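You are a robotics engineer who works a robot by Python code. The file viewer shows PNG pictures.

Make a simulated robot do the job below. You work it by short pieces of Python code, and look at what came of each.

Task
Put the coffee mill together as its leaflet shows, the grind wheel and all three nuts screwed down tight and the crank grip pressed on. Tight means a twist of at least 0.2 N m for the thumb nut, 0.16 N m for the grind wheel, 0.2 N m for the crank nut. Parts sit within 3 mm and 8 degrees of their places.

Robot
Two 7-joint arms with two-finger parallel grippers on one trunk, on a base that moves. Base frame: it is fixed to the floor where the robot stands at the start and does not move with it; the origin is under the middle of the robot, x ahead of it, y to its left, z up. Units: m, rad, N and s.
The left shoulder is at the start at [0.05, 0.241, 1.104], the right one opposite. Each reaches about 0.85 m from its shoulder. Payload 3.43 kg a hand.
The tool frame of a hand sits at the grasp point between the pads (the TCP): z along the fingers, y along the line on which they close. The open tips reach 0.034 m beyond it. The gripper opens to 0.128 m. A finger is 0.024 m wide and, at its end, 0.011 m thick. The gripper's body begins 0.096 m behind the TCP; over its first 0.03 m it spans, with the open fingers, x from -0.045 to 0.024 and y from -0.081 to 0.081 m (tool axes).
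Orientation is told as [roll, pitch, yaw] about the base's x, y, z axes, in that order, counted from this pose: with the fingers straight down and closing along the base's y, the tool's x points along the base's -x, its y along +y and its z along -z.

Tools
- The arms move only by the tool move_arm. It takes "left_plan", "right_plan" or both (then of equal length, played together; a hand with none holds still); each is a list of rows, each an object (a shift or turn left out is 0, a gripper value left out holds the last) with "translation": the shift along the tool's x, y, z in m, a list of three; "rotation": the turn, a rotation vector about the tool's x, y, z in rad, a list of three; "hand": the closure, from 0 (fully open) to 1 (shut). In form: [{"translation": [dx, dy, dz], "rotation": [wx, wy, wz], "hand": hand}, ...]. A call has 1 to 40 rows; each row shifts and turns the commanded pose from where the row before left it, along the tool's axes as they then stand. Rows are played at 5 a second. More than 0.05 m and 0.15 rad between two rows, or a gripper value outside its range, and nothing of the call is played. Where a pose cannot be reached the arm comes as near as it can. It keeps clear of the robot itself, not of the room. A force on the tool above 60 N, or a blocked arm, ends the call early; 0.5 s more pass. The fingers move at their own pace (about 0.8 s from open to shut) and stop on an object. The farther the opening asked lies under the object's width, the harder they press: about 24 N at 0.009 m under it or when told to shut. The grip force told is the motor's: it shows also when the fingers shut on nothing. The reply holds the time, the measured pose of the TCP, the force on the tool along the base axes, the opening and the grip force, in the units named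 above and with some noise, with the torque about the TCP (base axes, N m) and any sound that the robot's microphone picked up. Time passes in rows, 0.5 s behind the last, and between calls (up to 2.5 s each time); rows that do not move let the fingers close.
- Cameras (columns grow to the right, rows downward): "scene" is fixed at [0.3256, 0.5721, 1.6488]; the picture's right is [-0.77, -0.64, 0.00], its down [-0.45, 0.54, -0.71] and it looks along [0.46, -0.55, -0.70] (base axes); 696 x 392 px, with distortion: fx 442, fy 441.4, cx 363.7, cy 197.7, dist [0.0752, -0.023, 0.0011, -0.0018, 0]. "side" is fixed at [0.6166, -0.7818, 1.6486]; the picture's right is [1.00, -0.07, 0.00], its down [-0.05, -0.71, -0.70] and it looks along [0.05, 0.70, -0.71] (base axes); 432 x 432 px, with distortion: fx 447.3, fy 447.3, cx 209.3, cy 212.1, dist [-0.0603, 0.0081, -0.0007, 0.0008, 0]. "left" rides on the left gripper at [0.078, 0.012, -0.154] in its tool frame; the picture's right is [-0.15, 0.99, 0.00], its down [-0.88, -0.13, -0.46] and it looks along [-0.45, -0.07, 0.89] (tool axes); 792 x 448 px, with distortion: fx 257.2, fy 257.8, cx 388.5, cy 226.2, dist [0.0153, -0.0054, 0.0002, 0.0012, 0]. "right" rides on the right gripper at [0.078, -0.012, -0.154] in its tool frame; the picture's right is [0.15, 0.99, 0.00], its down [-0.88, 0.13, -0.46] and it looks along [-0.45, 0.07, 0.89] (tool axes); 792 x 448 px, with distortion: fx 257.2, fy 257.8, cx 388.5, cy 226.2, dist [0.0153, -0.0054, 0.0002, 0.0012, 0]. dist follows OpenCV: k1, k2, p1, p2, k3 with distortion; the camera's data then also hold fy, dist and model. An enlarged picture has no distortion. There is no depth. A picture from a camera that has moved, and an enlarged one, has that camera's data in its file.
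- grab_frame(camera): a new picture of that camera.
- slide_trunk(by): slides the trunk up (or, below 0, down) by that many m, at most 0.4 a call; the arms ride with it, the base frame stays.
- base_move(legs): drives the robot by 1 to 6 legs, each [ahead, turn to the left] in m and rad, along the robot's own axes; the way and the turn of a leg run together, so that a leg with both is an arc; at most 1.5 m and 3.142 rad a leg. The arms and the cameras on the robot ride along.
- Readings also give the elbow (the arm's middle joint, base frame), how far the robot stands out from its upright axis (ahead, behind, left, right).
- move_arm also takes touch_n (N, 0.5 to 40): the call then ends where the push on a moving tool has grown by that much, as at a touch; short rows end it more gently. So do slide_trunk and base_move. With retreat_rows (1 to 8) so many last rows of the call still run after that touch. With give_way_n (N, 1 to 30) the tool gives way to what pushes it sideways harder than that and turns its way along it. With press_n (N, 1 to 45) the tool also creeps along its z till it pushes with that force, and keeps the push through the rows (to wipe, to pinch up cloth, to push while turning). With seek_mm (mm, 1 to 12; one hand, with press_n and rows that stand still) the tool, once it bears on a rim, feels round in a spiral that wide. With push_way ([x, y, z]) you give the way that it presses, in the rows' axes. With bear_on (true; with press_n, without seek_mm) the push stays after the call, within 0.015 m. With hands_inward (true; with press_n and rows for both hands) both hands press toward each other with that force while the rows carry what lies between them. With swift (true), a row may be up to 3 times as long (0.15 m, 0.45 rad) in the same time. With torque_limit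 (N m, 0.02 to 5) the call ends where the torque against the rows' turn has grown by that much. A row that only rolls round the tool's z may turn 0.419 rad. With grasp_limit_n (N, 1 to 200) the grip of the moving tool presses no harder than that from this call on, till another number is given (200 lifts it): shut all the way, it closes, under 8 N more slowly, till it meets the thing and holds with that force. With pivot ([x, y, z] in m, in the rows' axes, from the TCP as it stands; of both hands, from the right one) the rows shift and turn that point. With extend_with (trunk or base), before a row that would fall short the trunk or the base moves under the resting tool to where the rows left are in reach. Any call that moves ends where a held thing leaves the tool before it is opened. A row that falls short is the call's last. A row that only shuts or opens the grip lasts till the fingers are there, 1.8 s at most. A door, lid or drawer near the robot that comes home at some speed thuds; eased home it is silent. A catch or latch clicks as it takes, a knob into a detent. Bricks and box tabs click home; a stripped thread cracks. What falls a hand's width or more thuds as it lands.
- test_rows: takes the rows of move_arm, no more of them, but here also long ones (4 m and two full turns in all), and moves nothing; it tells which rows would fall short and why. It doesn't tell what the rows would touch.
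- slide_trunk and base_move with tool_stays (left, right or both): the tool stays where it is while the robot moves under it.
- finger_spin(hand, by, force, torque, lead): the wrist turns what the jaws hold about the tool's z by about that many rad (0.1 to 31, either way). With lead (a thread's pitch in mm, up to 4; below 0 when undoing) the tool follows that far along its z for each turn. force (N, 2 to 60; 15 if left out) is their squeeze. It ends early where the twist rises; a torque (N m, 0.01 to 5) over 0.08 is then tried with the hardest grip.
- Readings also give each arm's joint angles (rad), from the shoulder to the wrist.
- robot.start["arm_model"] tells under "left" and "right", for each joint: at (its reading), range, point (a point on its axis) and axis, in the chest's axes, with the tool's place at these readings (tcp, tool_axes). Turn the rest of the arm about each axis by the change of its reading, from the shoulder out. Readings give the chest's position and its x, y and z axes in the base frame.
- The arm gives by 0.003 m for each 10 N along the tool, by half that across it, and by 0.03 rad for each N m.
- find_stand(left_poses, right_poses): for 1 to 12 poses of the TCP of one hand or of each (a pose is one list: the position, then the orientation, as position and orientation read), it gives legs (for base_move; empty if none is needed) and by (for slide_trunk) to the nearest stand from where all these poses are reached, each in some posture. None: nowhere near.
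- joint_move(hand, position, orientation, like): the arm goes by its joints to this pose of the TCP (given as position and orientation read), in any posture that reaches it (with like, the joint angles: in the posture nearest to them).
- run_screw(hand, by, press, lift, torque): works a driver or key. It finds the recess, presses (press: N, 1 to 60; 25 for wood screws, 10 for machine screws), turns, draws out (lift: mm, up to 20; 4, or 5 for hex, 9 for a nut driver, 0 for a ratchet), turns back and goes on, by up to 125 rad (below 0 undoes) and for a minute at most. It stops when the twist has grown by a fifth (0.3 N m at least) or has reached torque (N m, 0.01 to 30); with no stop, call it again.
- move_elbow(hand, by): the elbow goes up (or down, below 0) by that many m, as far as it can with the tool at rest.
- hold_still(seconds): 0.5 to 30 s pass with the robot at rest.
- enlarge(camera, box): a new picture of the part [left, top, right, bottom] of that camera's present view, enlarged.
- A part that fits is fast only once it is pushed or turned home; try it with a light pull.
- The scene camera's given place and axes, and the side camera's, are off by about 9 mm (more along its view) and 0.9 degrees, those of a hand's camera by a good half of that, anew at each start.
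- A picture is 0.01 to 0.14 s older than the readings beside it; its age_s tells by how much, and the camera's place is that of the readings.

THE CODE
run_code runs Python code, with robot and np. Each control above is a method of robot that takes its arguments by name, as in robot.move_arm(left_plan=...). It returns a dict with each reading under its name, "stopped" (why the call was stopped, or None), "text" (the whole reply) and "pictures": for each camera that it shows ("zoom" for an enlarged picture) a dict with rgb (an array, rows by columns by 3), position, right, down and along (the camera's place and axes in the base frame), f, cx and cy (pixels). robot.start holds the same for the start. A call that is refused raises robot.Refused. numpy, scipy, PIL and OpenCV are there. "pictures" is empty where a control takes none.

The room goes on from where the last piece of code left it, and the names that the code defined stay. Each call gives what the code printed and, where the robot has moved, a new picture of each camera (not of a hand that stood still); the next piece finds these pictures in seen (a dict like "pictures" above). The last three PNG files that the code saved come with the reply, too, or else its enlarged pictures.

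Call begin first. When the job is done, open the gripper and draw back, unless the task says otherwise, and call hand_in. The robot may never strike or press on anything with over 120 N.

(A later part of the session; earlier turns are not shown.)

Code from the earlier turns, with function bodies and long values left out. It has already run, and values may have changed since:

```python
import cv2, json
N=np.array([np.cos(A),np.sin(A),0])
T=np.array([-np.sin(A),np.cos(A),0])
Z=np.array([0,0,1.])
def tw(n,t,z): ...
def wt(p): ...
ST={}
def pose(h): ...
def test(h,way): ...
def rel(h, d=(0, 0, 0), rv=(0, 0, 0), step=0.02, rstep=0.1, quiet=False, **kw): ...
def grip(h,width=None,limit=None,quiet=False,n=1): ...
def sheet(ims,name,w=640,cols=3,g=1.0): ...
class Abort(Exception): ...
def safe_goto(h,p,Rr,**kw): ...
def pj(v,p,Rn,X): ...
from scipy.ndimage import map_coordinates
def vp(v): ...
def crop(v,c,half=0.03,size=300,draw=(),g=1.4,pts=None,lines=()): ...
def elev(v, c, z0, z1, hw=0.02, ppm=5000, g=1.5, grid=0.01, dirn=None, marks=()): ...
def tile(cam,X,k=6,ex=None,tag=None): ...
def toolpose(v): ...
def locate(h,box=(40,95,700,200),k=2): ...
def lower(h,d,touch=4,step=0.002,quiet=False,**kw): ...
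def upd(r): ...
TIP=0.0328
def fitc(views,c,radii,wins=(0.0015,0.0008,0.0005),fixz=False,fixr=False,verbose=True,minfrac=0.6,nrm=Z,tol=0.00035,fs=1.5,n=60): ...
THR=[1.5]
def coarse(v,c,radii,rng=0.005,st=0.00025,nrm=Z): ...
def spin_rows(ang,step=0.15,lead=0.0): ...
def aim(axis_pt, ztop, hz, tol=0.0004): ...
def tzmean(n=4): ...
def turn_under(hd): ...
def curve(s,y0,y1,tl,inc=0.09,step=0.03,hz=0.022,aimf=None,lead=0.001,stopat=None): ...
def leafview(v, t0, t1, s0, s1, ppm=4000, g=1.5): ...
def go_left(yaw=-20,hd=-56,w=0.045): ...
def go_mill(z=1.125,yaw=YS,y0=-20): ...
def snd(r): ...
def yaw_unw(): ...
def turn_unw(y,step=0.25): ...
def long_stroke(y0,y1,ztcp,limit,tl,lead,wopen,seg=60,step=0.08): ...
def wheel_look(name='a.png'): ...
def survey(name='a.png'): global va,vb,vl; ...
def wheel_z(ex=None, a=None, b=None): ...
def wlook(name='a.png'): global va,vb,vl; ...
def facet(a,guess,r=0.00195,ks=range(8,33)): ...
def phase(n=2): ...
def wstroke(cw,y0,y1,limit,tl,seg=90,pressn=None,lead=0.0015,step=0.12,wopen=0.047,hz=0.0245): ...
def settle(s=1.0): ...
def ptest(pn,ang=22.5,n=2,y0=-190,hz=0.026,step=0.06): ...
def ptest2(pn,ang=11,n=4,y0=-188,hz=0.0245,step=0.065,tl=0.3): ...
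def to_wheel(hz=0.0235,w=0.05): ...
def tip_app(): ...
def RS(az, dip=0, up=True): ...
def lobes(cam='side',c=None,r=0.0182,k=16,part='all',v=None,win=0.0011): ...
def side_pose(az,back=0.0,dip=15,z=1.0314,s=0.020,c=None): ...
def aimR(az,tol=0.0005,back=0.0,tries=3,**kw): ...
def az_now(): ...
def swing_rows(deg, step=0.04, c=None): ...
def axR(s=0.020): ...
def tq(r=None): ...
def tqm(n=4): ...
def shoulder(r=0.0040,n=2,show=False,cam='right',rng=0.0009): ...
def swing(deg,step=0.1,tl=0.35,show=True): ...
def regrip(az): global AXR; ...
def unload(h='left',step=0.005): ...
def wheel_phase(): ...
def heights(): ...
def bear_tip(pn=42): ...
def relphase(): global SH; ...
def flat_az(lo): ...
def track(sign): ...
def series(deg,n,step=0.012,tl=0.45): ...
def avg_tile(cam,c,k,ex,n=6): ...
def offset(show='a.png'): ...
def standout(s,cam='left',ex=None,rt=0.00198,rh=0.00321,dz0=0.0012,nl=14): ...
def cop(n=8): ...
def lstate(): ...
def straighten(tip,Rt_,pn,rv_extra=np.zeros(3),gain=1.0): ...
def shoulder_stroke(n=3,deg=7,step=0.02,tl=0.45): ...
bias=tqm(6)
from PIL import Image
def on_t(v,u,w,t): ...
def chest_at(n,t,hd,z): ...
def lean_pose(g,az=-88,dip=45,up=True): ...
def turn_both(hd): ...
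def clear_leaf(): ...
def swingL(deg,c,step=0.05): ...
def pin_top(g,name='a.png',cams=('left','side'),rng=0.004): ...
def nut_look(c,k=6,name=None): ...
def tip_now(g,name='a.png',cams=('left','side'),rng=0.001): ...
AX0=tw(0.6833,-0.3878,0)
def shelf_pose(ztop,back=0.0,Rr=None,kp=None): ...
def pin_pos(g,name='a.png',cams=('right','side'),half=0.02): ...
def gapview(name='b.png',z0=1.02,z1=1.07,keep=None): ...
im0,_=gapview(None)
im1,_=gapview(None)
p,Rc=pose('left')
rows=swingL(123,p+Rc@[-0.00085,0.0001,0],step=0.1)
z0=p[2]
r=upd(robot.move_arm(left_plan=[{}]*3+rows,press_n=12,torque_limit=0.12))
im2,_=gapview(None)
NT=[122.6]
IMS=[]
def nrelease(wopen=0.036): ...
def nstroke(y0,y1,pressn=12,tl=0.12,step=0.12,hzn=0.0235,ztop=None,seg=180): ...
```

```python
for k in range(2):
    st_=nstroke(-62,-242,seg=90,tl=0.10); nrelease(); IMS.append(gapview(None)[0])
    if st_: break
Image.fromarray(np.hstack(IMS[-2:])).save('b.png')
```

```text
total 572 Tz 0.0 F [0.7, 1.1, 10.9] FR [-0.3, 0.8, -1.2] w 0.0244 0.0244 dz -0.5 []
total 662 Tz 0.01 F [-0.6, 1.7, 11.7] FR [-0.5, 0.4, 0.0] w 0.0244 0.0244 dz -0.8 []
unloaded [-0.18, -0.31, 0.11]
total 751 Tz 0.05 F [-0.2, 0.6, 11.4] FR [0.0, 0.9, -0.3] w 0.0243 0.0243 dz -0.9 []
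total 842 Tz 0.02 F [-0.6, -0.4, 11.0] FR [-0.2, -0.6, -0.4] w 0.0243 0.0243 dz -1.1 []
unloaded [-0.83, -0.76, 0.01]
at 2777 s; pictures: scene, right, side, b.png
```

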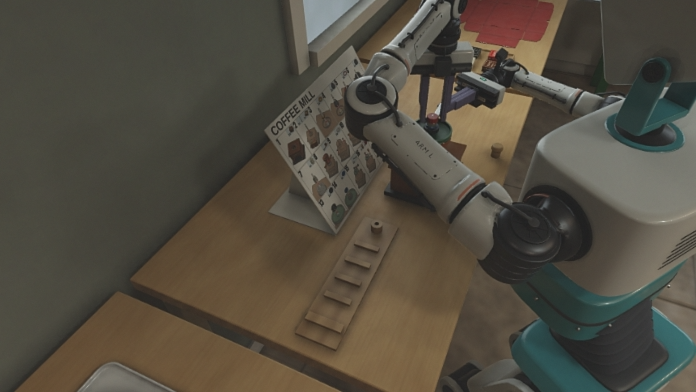

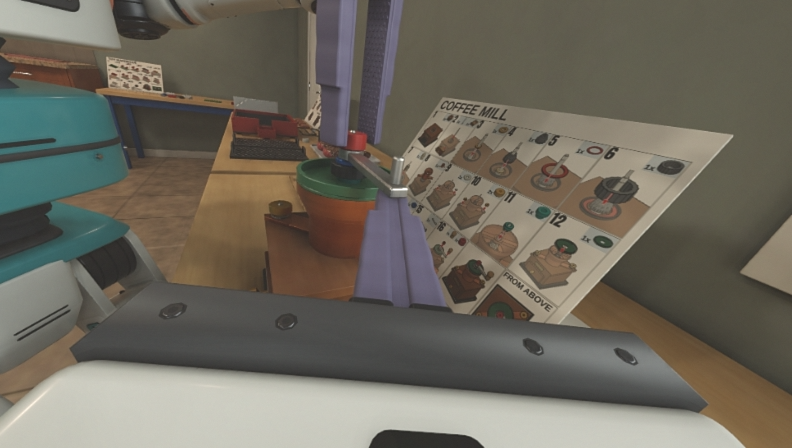

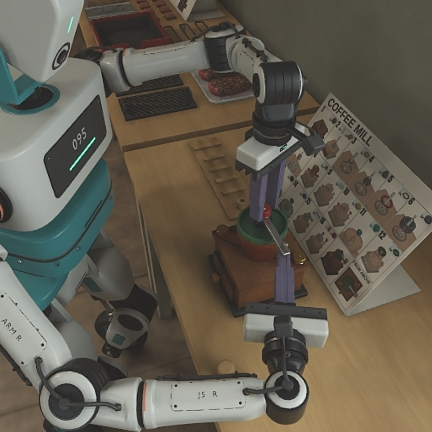

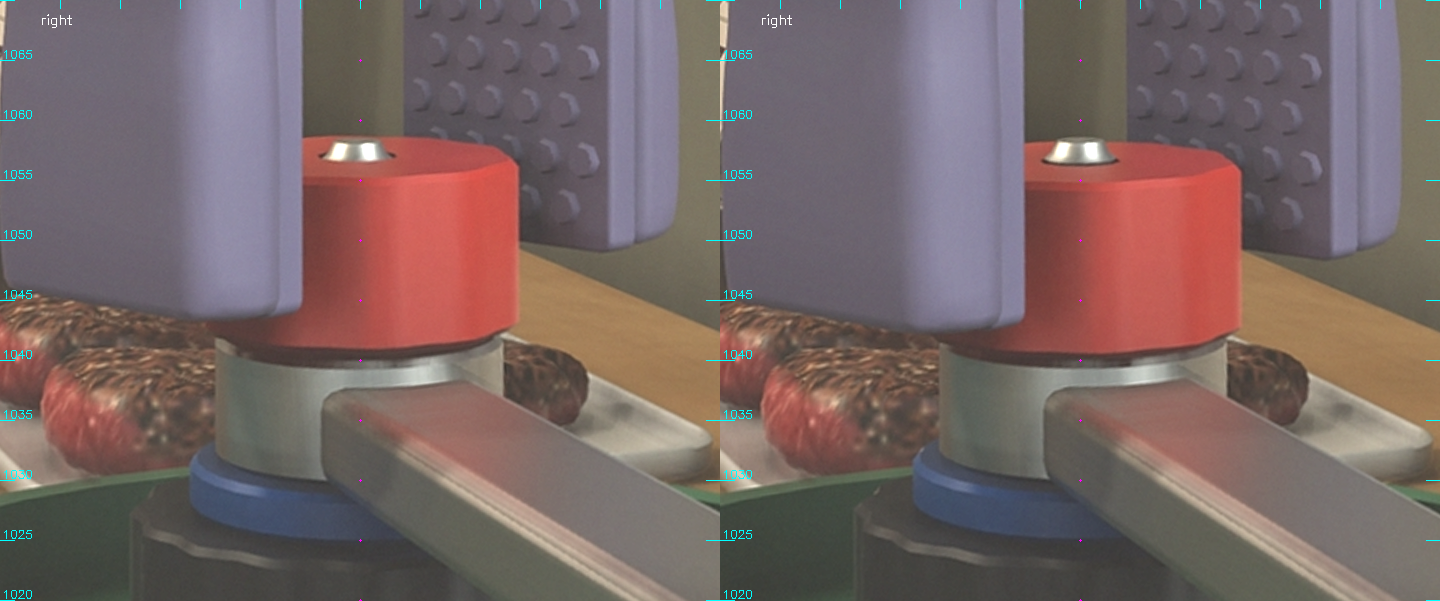

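```python
VR=locate('right')
def wphase(show=None,v=None):
    a=v or tile('right',np.r_[AX0[:2],1.035],6,VR['ex']); p_,Rn=vp(a)
    h=(p_-AX0)*[1,1,0]; a0=np.arctan2(h@T,h@N); c=np.r_[AX0[:2],1.0282]
    # the wheel's upper edge on the side left of the crank, unrolled
    th=a0+np.radians(np.arange(-75,5,0.25)); zs=np.arange(0.0035,-0.006,-0.00005)
    X=c+0.0182*(np.cos(th)[None,:,None]*N+np.sin(th)[None,:,None]*T)+zs[:,None,None]*Z
    uv=pj(a,p_,Rn,X.reshape(-1,3)).reshape(len(zs),len(th),2).astype(np.float32); im=cv2.remap(a['rgb'],uv[...,0],uv[...,1],cv2.INTER_CUBIC).astype(float).mean(2)
    prof=im[110:170].mean(0); prof=prof-cv2.GaussianBlur(prof[None],(0,0),45)[0]; H=2*np.mean(prof*np.exp(1j*16*th)*np.hanning(len(th)))*2
    if show: Image.fromarray(cv2.resize(np.clip(im*3,0,255).astype(np.uint8),None,fx=3,fy=3)).save(show)
    return round(float(np.degrees(np.angle(H))/16),1),round(float(abs(H)),2)
def crank_az():
    g=np.r_[(AX0-T*0.095)[:2],1.05]; a=tile('right',g,4,VR['ex']); p_,Rn=vp(a)
    th=np.radians(np.arange(-115,-65,0.05)); X=AX0*[1,1,0]+0.0955*(np.cos(th)[:,None]*N+np.sin(th)[:,None]*T)
    pr=[]
    for z in np.arange(1.046,1.055,0.0005):
        uv=pj(a,p_,Rn,X+Z*z); pr.append(np.stack([map_coordinates(a['rgb'][...,k].astype(float),[uv[:,1],uv[:,0]],order=1) for k in range(3)],-1))
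    return np.degrees(th),np.mean(pr,0)
print([wphase('a.png') for i in range(3)])
TH,PR0=crank_az(); i0=np.argmin(abs(TH+90)); TPL=PR0[i0-42:i0+42]-PR0[i0-42:i0+42].mean(0)
def crank_shift():
    th,pr=crank_az(); n=len(TPL); s=[np.sum((pr[i:i+n]-PR0[i0-42:i0+42])**2) for i in range(len(pr)-n)]; return round(float(th[int(np.argmin(s))+42]-TH[i0]),1)
print(crank_shift())
def nturn(deg,pressn=12,tl=0.15,step=0.06,pre=0):
    yb=yaw_unw(); r=upd(robot.move_arm(left_plan=[{}]*pre+spin_rows(np.radians(deg),step),press_n=pressn,torque_limit=tl)); NT[0]+=yb-yaw_unw()
    print('total %.0f yaw %.0f'%(NT[0],yaw_unw()),'Tz',r['left_torque'][2],'F',r['left_contact_force'],'FR',r['right_contact_force'],'w',ST['left_width'],'tips %.4f'%(pose('left')[0][2]-TIP),'wheel',wphase(),'crank',crank_shift(),[s[:60] for s in snd(r)]); return r
turn_unw(-62); settle(0.4); print(aim(AX0,1.0566,0.0245)); grip('left',None,limit=40,n=1,quiet=True); print(ST['left_width'],wphase())
for k,dg_ in enumerate((45,30,30,15,15,15,15,15)):
    r=nturn(dg_,pre=3 if k==0 else 0)
    if r['stopped'] or abs(crank_shift())>3: break
```

```text
[(5.2, 0.36), (5.9, 0.27), (5.3, 0.31)]
0.0
(array([-0.0002,  0.0003, -0.    ]), 117)
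0.0244 (6.5, 0.39)
total 887 yaw -107 Tz 0.04 F [-0.8, 0.0, 12.6] FR [-0.4, 0.4, -0.2] w 0.0244 tips 1.0483 wheel (4.7, 0.23) crank -0.7 []
total 917 yaw -137 Tz 0.03 F [0.2, 0.9, 13.5] FR [0.0, 0.2, -0.4] w 0.0244 tips 1.0482 wheel (3.3, 0.27) crank -1.0 []
total 946 yaw -167 Tz 0.01 F [-1.3, 0.6, 14.0] FR [-0.1, -1.4, -1.7] w 0.0244 tips 1.0484 wheel (4.6, 0.36) crank -2.1 []
total 961 yaw -182 Tz 0.08 F [-0.2, 0.9, 12.5] FR [0.0, -0.6, -1.3] w 0.0244 tips 1.0484 wheel (3.3, 0.25) crank -2.6 []
total 977 yaw -197 Tz 0.04 F [-1.4, 0.9, 11.2] FR [0.1, 0.6, -0.7] w 0.0244 tips 1.0480 wheel (3.2, 0.33) crank -3.6 []
at 2794 s; pictures: scene, right, left, side, a.png
```

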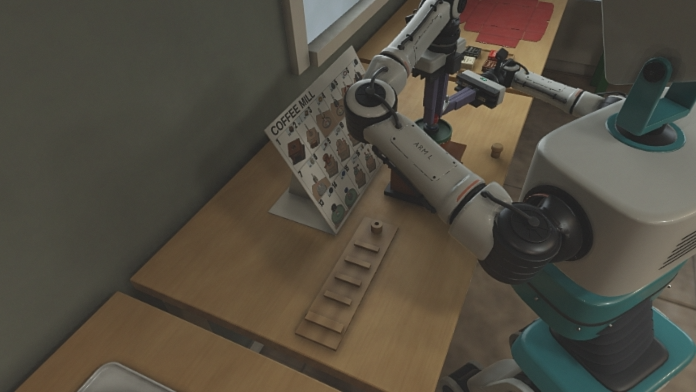

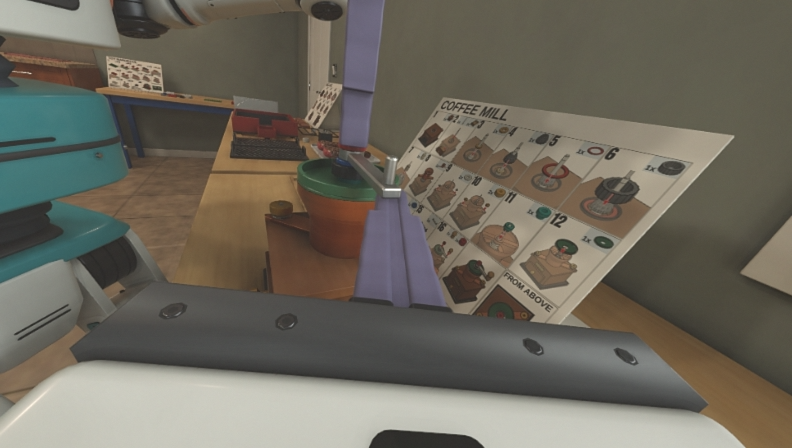

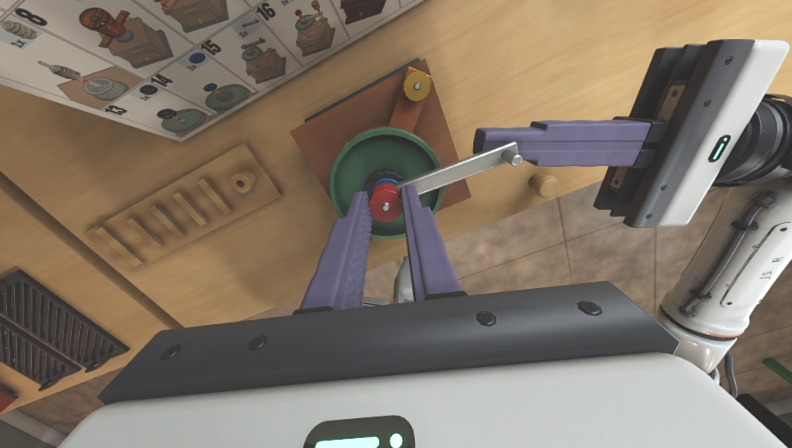

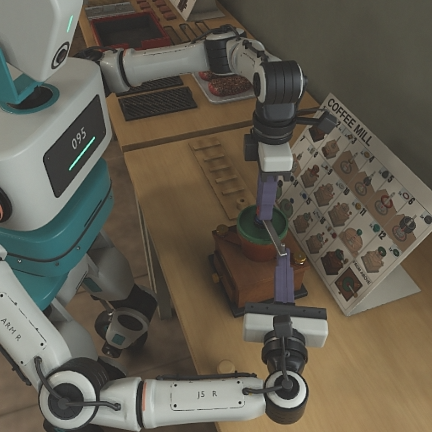

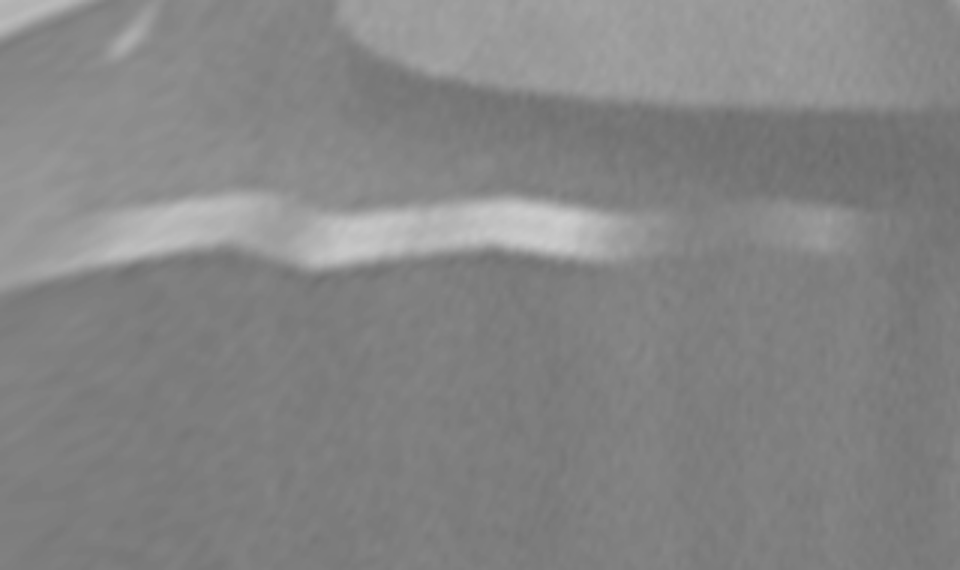

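```python
unload(); print('tips',pose('left')[0][2]-TIP)
rel('right',(0,0,-0.012),step=0.003,quiet=True); settle(0.8)
im3,_=gapview('b.png'); vs=pin_pos(np.r_[(AX0+tw(np.cos(np.radians(-93.6)),np.sin(np.radians(-93.6)),0)*0.095)[:2],1.0582])
r=upd(robot.move_arm(right_plan=[{'translation':[0,0,-0.015]}]*4,touch_n=4))
cw=np.r_[AX0[:2],1.0285]; WK=dict(dip=12,z=1.0285,s=0.022)
print(test('right',[side_pose(80,0.135,**WK),side_pose(84,0.10,**WK),side_pose(84,0.05,**WK),side_pose(70,0.03,**WK),side_pose(70,0.0,**WK)])['text'])
```

```text
unloaded [-0.43, 0.21, 1.64]
tips 1.0481
every row is in reach
at 2802 s; pictures: scene, right, side, b.png, a.png
```

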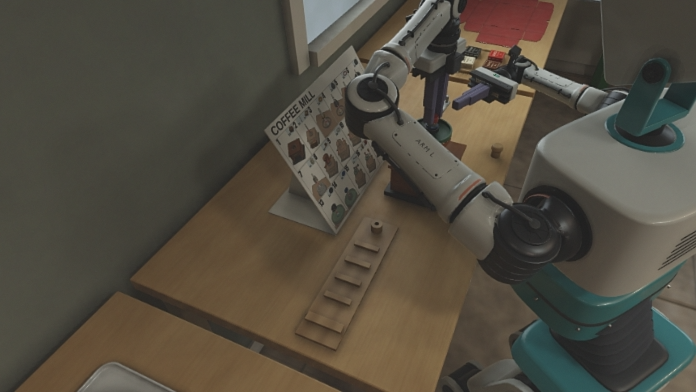

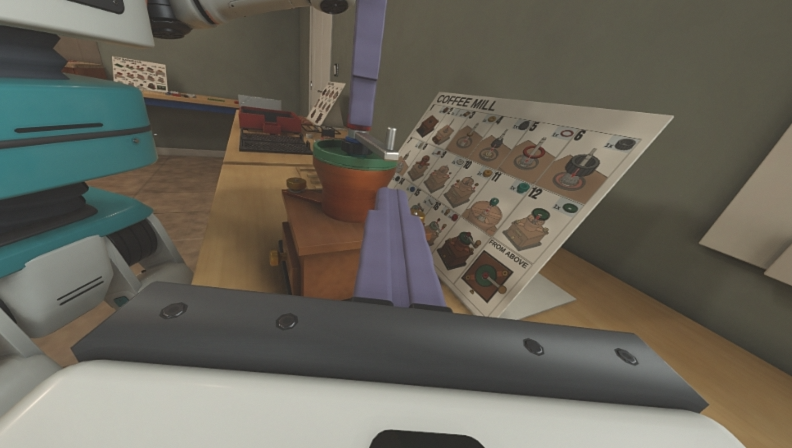

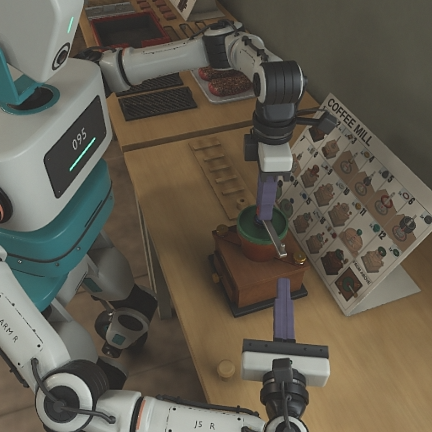

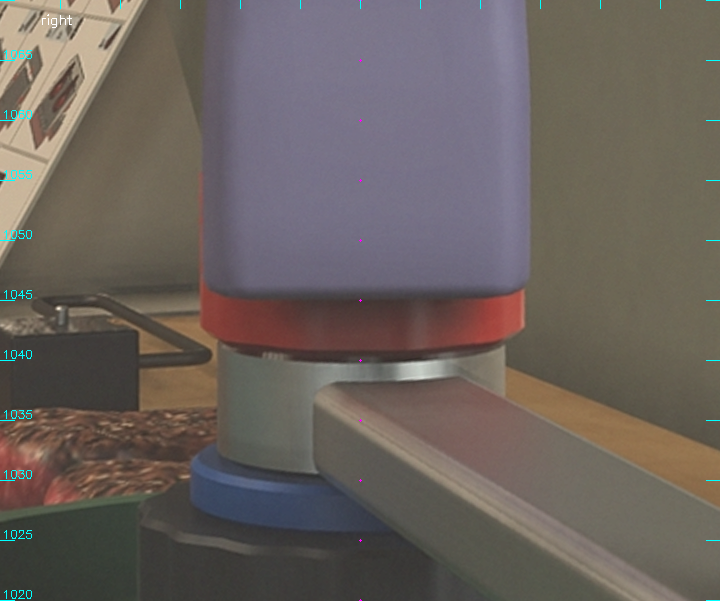

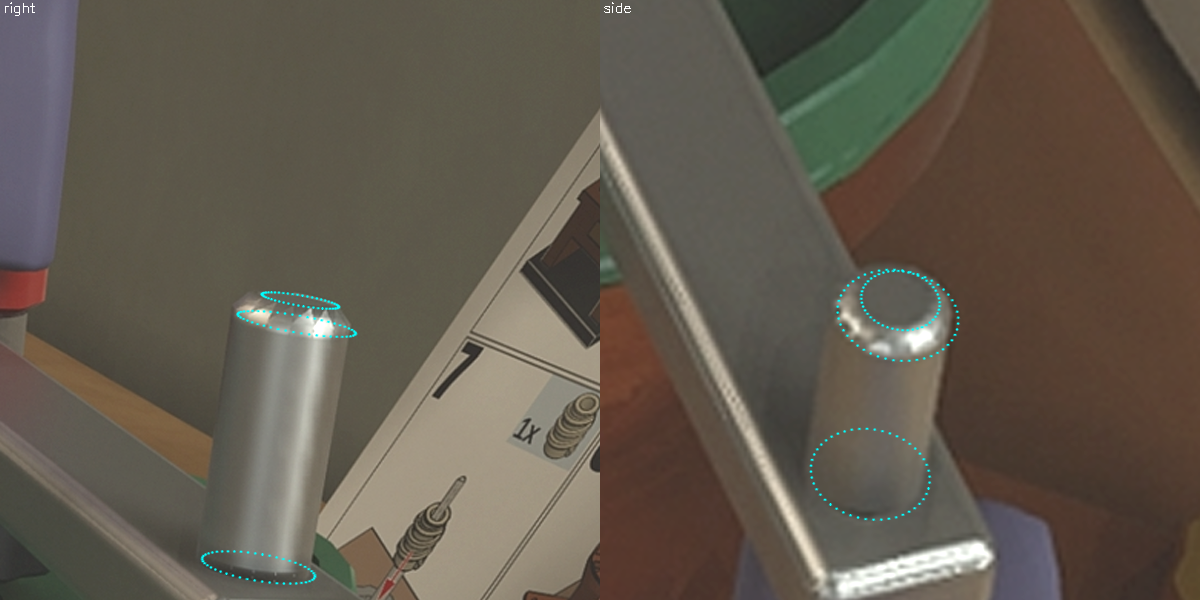

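```python
grip('left',0.036,n=1,quiet=True); turn_unw(-107); settle(0.4); print(aim(AX0,1.0562,0.0258))
safe_goto('right',*side_pose(80,0.135,**WK),hand=1-0.05/0.128,quiet=True)
r=safe_goto('right',*side_pose(84,0.09,**WK),step=0.01,touch_n=3); settle(0.6)
print(aimR(84,0.09,**WK)); print(wt(np.array(ST['right_elbow'])))
```

```text
(array([ 0.0001, -0.0001, -0.0003]), 67)
right ntz [ 0.6719 -0.4966  1.051 ] ori [ -0.4  78.2 -96.8] F [0.4, 0.5, 0.3] w 0.05 g 0.1 q [ 1.34  0.2  -0.94  0.42 -0.83  1.92 -1.63]
  >> right joints allow a turn about the tool's z of: [4.712, -1.396]
[  9.21  87.46 -17.96]
[ 0.3858 -0.5796  1.1071]
at 2811 s; pictures: scene, right, left, side, 4982_zoom.png, 4989_zoom.png, 4990_zoom.png
```

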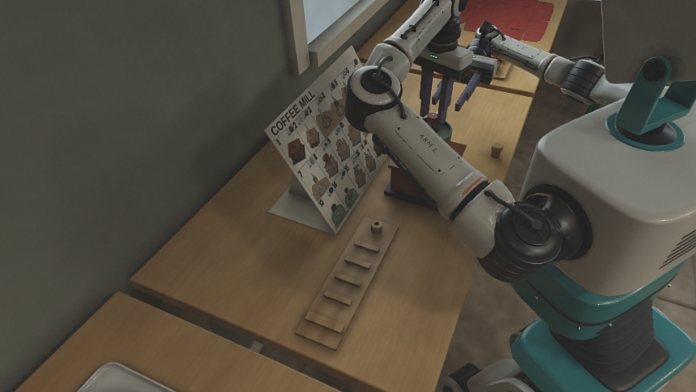

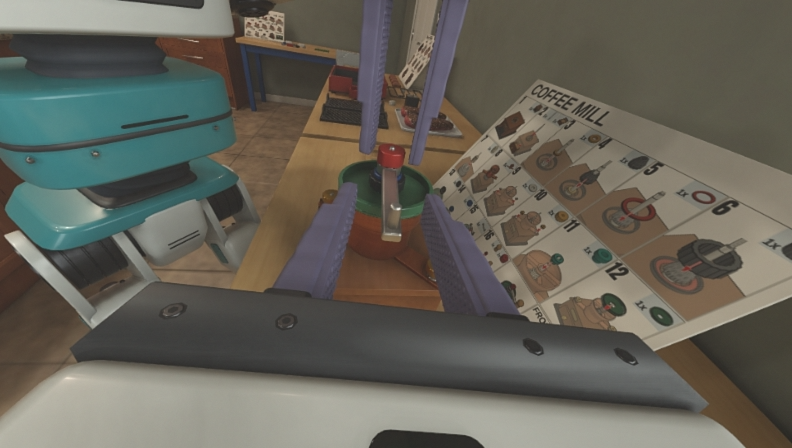

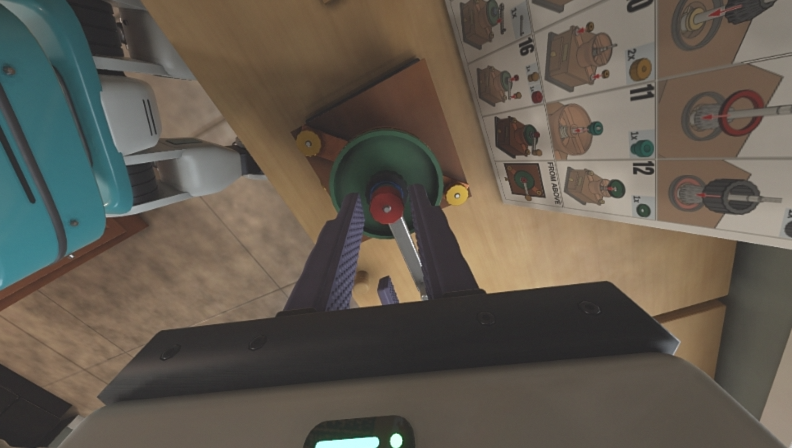

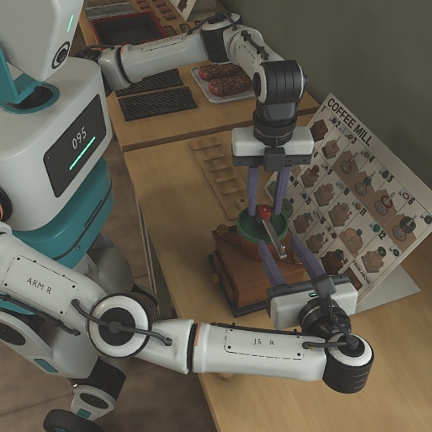

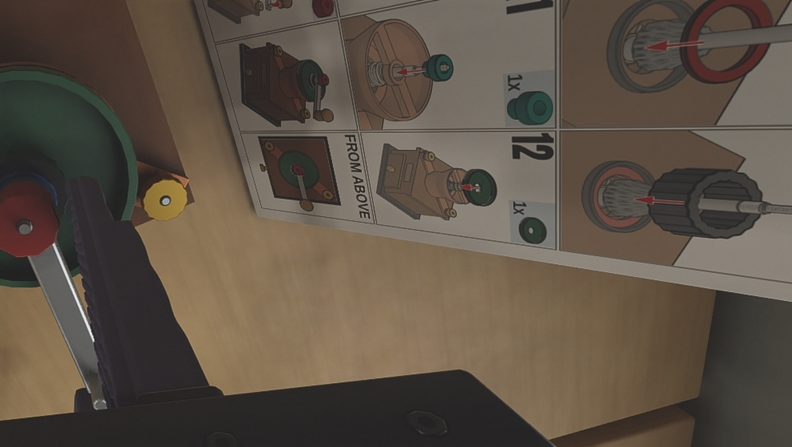

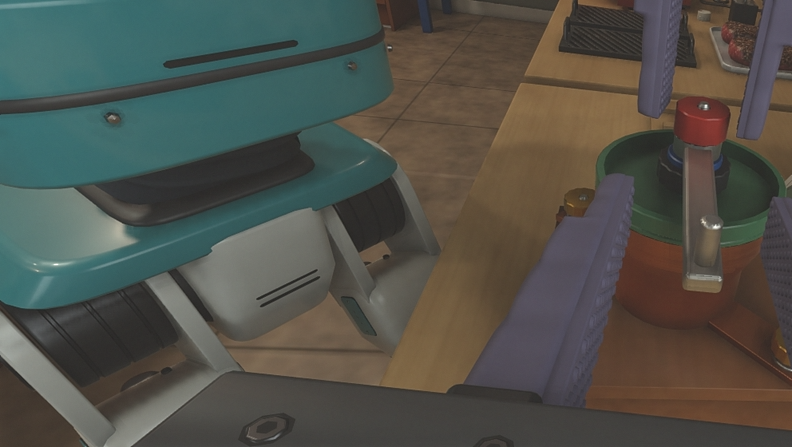

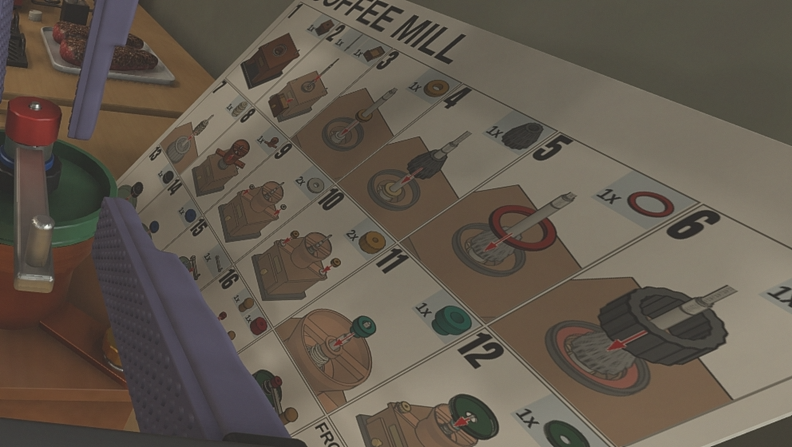

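```python
grip('left',None,limit=40,n=1)
r=safe_goto('right',*side_pose(82,0.02,**WK),step=0.008,touch_n=3); settle(0.5)
if not r['stopped']:
    print(aimR(82,back=0.02,**WK))
    r=safe_goto('right',*side_pose(72,0.006,**WK),step=0.004,rstep=0.03,touch_n=3); settle(0.5); print(aimR(72,back=0.006,**WK),ST['right_mean force'],ST['left_mean force'])
    vr=locate('right'); c=np.r_[AX0[:2],1.035]; sheet([crop(tile('right',c,4,vr['ex']),c,0.045,700,g=1.6),crop(tile('side',c,6),c,0.055,700,g=1.6)],'a.png',w=700)
```

```text
left ntz [ 0.684  -0.3882  1.0821] ori [   0.     0.1 -107.2] F [0.03, -0.2, -0.03] w 0.0242 g 23.8 q [ 1.88  0.25 -1.52  1.33  1.84 -1.76 -0.14]
  >> left joints allow a turn about the tool's z of: [2.793, -3.491]
right ntz [ 0.6769 -0.4289  1.0366] ori [ -0.5  77.9 -98.2] F [0.5, -0.1, 0.0] w 0.05 g 0.0 q [ 1.18  0.28 -0.93  0.88 -0.83  1.64 -1.46]
  >> right joints allow a turn about the tool's z of: [4.887, -1.571]
[0.32 0.3  0.26]
right ntz [ 0.6752 -0.4144  1.0334] ori [   1.7   77.7 -106.4] F [-0.3, 0.1, 0.5] w 0.05 g 0.0 q [ 1.05  0.43 -0.91  1.24 -0.87  1.34 -1.31]
  >> right joints allow a turn about the tool's z of: [5.061, -1.745]
[-0.48 -0.37 -0.44] [0.21, 0.26, -0.22] [0.3, 0.05, 0.54]
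at 2819 s; pictures: scene, right, left, side, a.png
```

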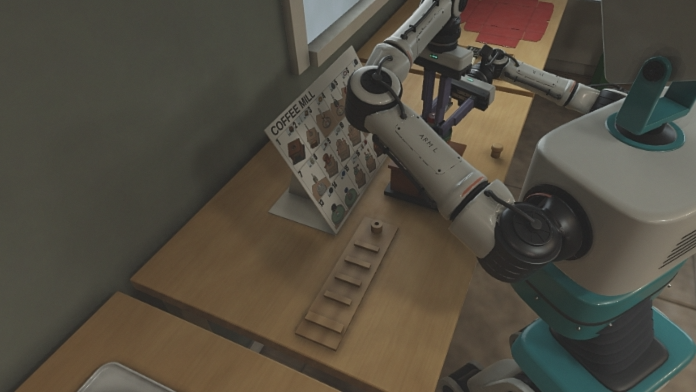

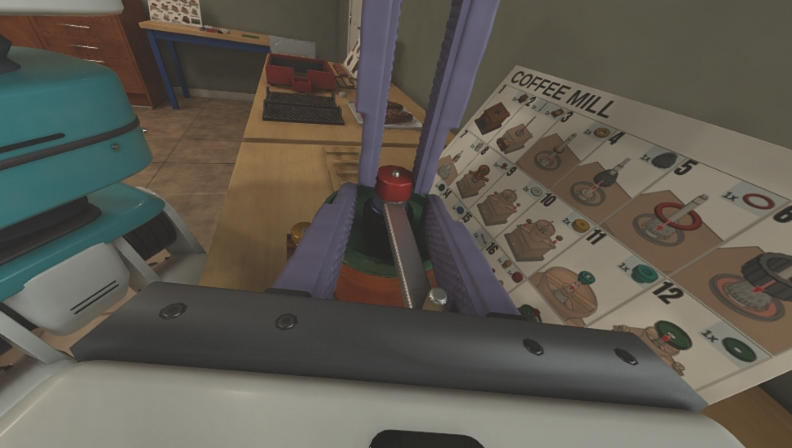

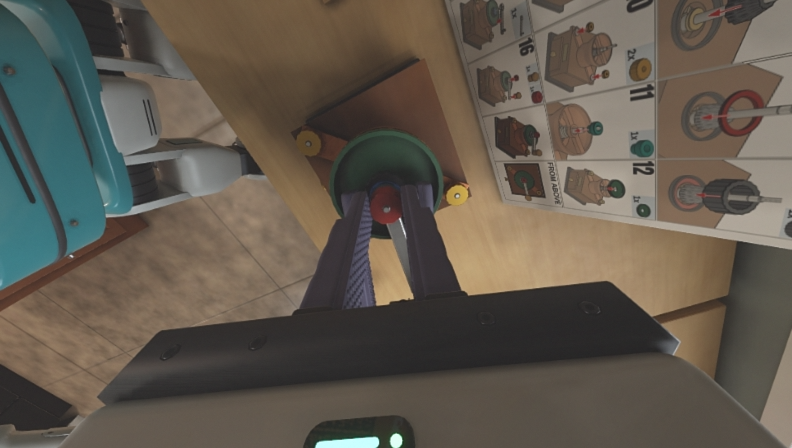

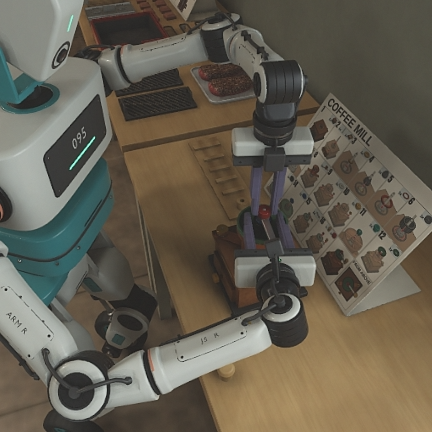

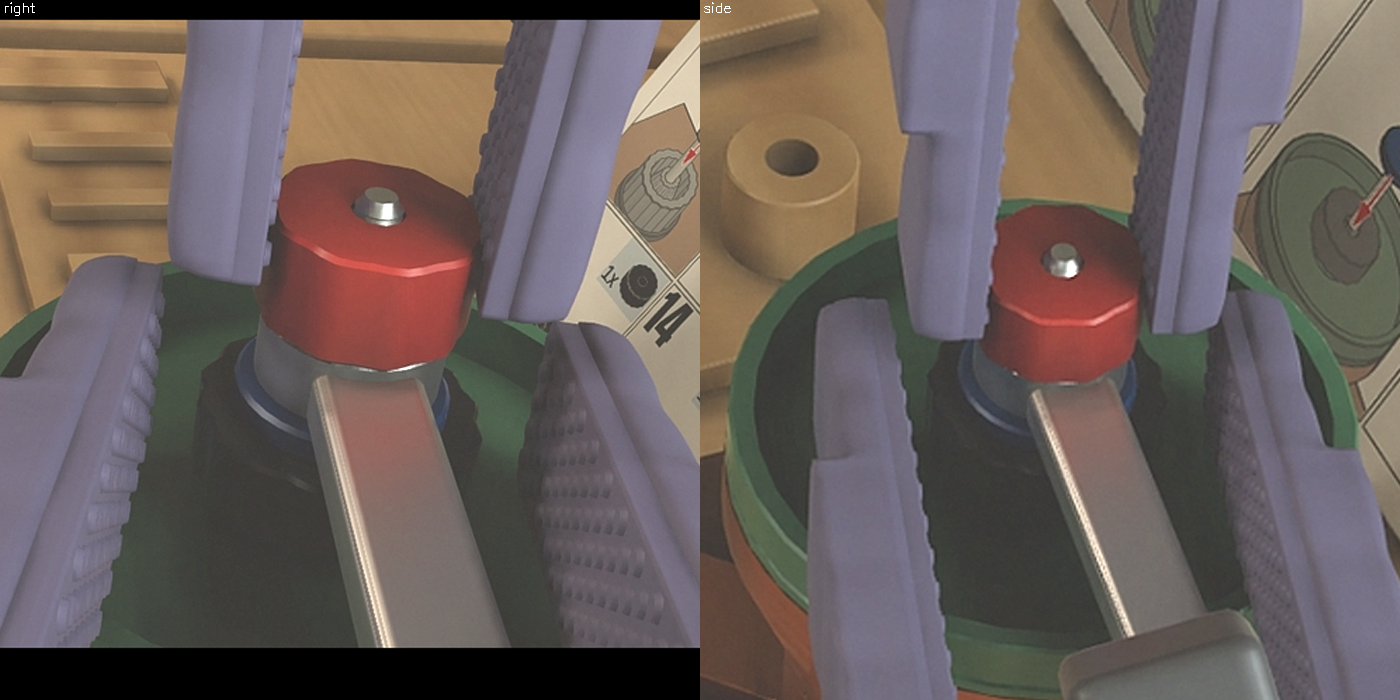

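```python
r=safe_goto('right',*side_pose(69.5,0.0,**WK),step=0.003,rstep=0.03,touch_n=3,quiet=True); settle(0.5); print(r['stopped'],aimR(69.5,back=0.0,**WK),az_now())
p,Rc=pose('right'); AXR=p+Rc[:,2]*WK['s']
grip('right',0.040,n=2,quiet=True); print('pre',np.round(tqm(6)-bias,3))
grip('right',None,limit=40,n=2); print(ST['left_mean force'],np.round(tqm(4)-bias,3))
vr=locate('right'); c=np.r_[AX0[:2],1.035]; sheet([crop(tile('right',c,4,vr['ex']),c,0.045,700,g=1.6),crop(tile('side',c,6),c,0.055,700,g=1.6)],'a.png',w=700)
```

```text
None [-0.41  0.43 -0.09] 69.53258377660104
pre [0.013 0.012]
right ntz [ 0.6758 -0.4086  1.0328] ori [   0.3   78.  -110.2] F [-0.82, 0.26, 0.0] w 0.037 g 23.6 q [ 1.03  0.45 -0.91  1.3  -0.88  1.27 -1.27]
  >> right joints allow a turn about the tool's z of: [5.061, -1.745]
[0.63, -0.01, 0.19] [ 0.015 -0.   ]
at 2830 s; pictures: scene, right, side, a.png
```

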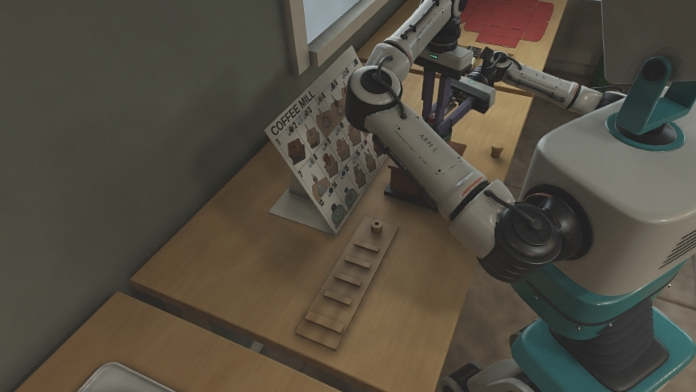

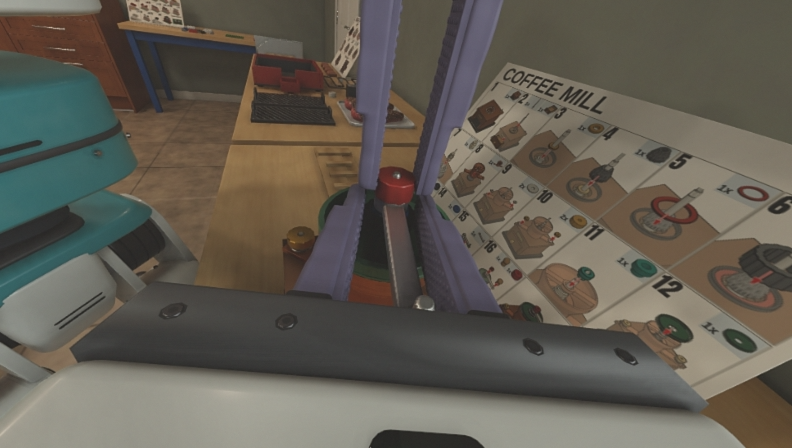

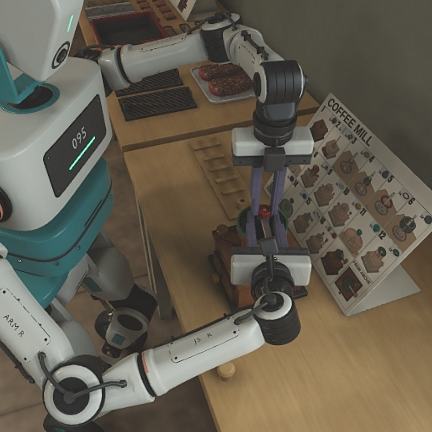

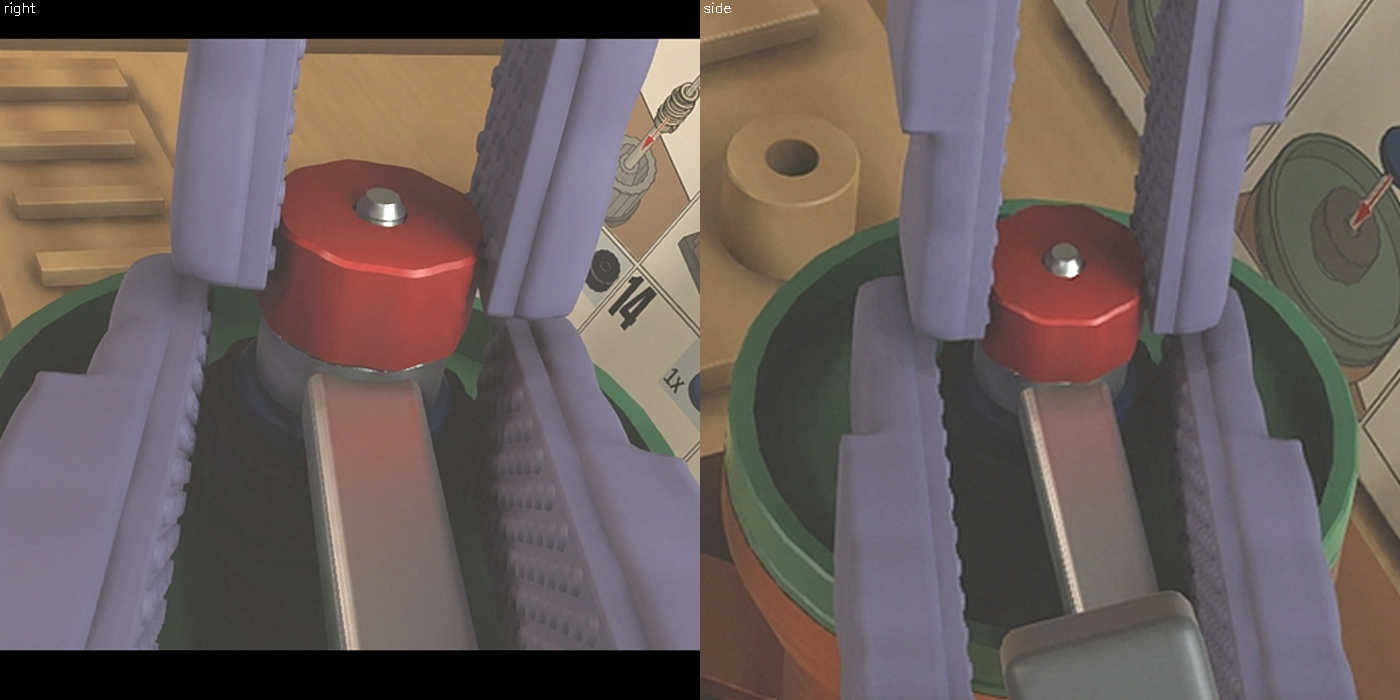

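```python
for k in range(4):
    grip('right',0.042,n=1,quiet=True)
    r=upd(robot.move_arm(left_plan=spin_rows(np.radians(8),0.05))); grip('right',None,limit=40,n=2,quiet=True)
    print('yaw %.1f'%yaw_unw(),'w',ST['right_width'],ST['left_width'],r['left_torque'][2])
    if ST['right_width']<0.0351: break
```

```text
yaw -114.9 w 0.0366 0.0242 0.03
yaw -122.6 w 0.036 0.0242 0.06
yaw -131.0 w 0.036 0.0242 0.05
yaw -138.8 w 0.0356 0.0242 0.06
at 2842 s; pictures: scene, left, side
```

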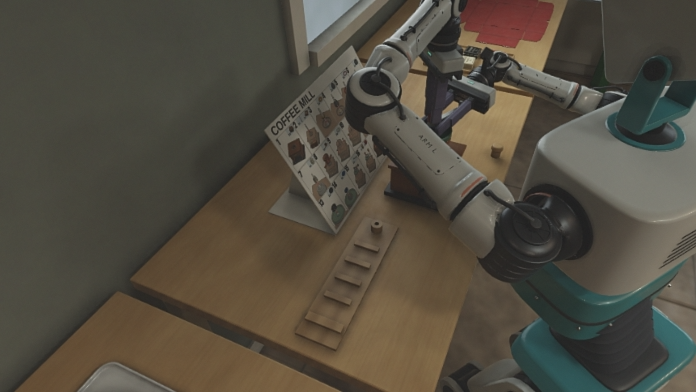

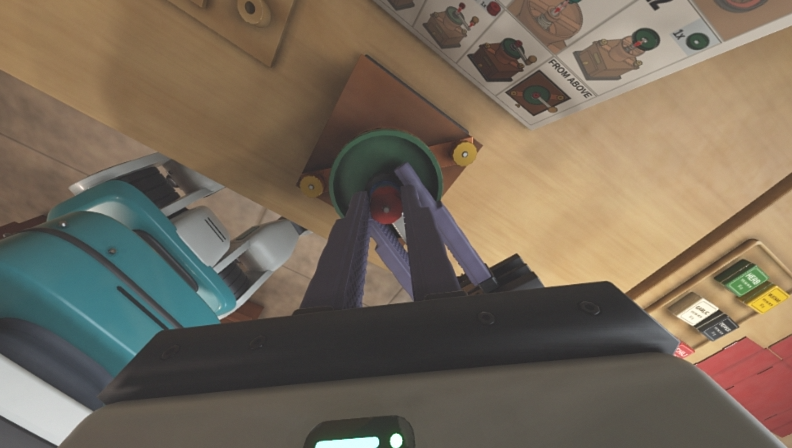

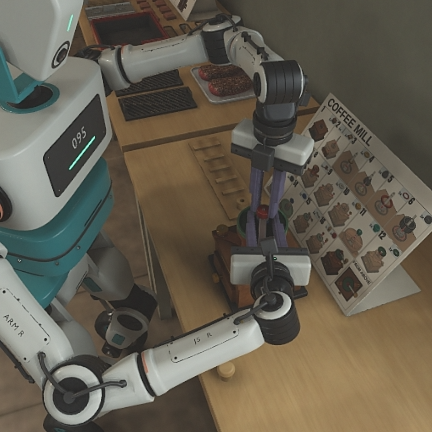

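```python
for k in range(3):
    grip('right',0.042,n=1,quiet=True)
    r=upd(robot.move_arm(left_plan=spin_rows(np.radians(5),0.04))); grip('right',None,limit=40,n=2,quiet=True)
    print('yaw %.1f'%yaw_unw(),'w',ST['right_width'],ST['left_width'],r['left_torque'][2])
    if ST['right_width']<0.0349: break
print(np.round(tqm(4)-bias,3),ST['left_mean force'],ST['right_mean force'],pose('left')[0][2]-TIP)
```

```text
yaw -144.0 w 0.0357 0.0243 0.06
yaw -148.9 w 0.0355 0.024 0.12
yaw -153.8 w 0.035 0.0243 0.05
[0.002 0.   ] [2.71, 0.72, 0.07] [-3.32, -0.83, 0.02] 1.0501
at 2854 s; pictures: scene, left, side
```

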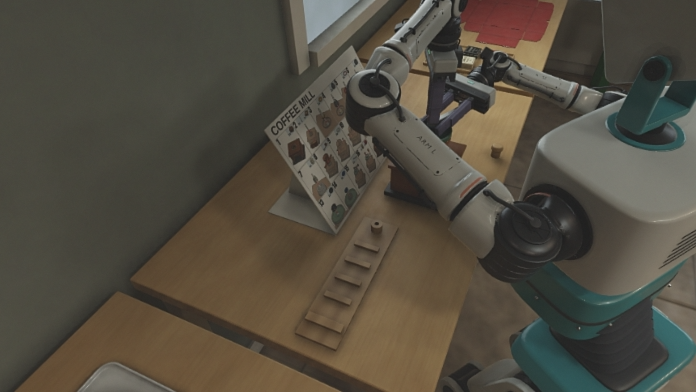

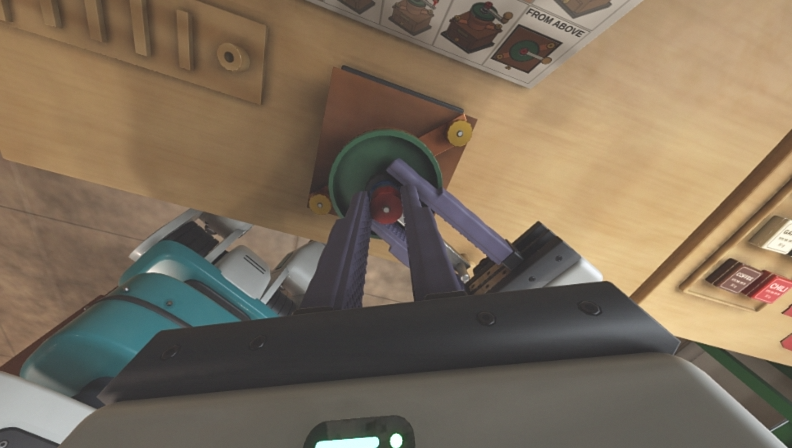

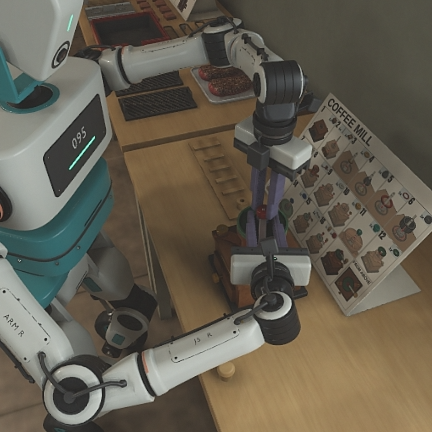

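```python
NT[0]=1011.0
yf=yaw_unw()+90; grip('left',0.034,n=1,quiet=True); turn_unw(yf); settle(0.4)
p,Rc=pose('right'); vr=locate('right'); tpr,Rr_=toolpose(vr); AXv=tpr+Rr_[:,2]*WK['s']; print('right axis',wt(AXv))
vl=locate('left'); tp_,Rt_=toolpose(vl); cnut=np.r_[AX0[:2],1.0562]; a=tile('left',cnut,6,vl['ex']); THR[0]=1.5
c_,_,_=fitc([a],coarse(a,cnut+Z*0.0027,[(0.00195,'all')],0.0015),[(0.00195,'all')],wins=(0.0005,0.0004),fixz=True,fixr=True,minfrac=0.4); 
print(aim(c_,1.0562,0.0258)); grip('left',None,limit=40,n=2); print(ST['right_mean force'])
TIPV=[]; NLOG=[]
def tipshot():
    a=avg_tile('right',np.r_[AX0[:2],1.056],4,vr['ex']); TIPV.append(a); return a
tipshot()
def nstep(deg,step=0.03,tl=0.33):
    yb=yaw_unw(); r=upd(robot.move_arm(left_plan=spin_rows(np.radians(deg),step),torque_limit=tl)); NT[0]+=yb-yaw_unw(); t=np.array(tq(r))-bias; t2=tqm(2)-bias; NLOG.append((NT[0],-t[0],-t[1],-t2[0],-t2[1]))
    print('total %.0f yaw %.0f'%(NT[0],yaw_unw()),'R %.2f %.2f L %.2f %.2f'%(-t[0],-t2[0],-t[1],-t2[1]),'FL',ST['left_mean force'],'w',ST['left_width'],ST['right_width'],[s[:60] for s in snd(r)]); tipshot(); return r,-t
for k in range(4):
    r,t=nstep(10)
    if r['stopped'] or snd(r) or t.mean()>0.2: break
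c=np.r_[AX0[:2],1.0575]; sheet([crop(TIPV[0],c,0.006,650,g=1.1),crop(TIPV[-1],c,0.006,650,g=1.1)],'a.png',w=650)
```

```text
right axis [ 0.6838 -0.3878  1.0282]
[ 0.683  -0.39    1.0589] r [1.95] good 1 / 1 [0.97]
(array([ 0.0001, -0.0001,  0.0004]), 117)
left ntz [ 0.6818 -0.3888  1.0817] ori [  0.   -0.2 -64. ] F [0.43, 0.06, 0.06] w 0.0241 g 24.5 q [ 1.93  0.24 -1.6   1.33  1.9  -1.7   0.6 ]
  >> left joints allow a turn about the tool's z of: [3.491, -2.793]
[-1.68, 0.62, -0.02]
total 1021 yaw -74 R 0.06 0.07 L 0.08 0.05 FL [-0.11, 0.11, 0.3] w 0.0241 0.0349 []
total 1031 yaw -84 R 0.05 0.06 L 0.06 0.07 FL [0.11, -0.54, -0.01] w 0.0241 0.0349 []
total 1041 yaw -94 R 0.03 0.02 L 0.04 0.01 FL [0.37, 0.7, 0.08] w 0.0241 0.0349 []
total 1051 yaw -104 R 0.10 0.06 L 0.12 0.07 FL [0.4, -0.01, -0.06] w 0.0241 0.035 []
at 2869 s; pictures: scene, left, side, a.png
```

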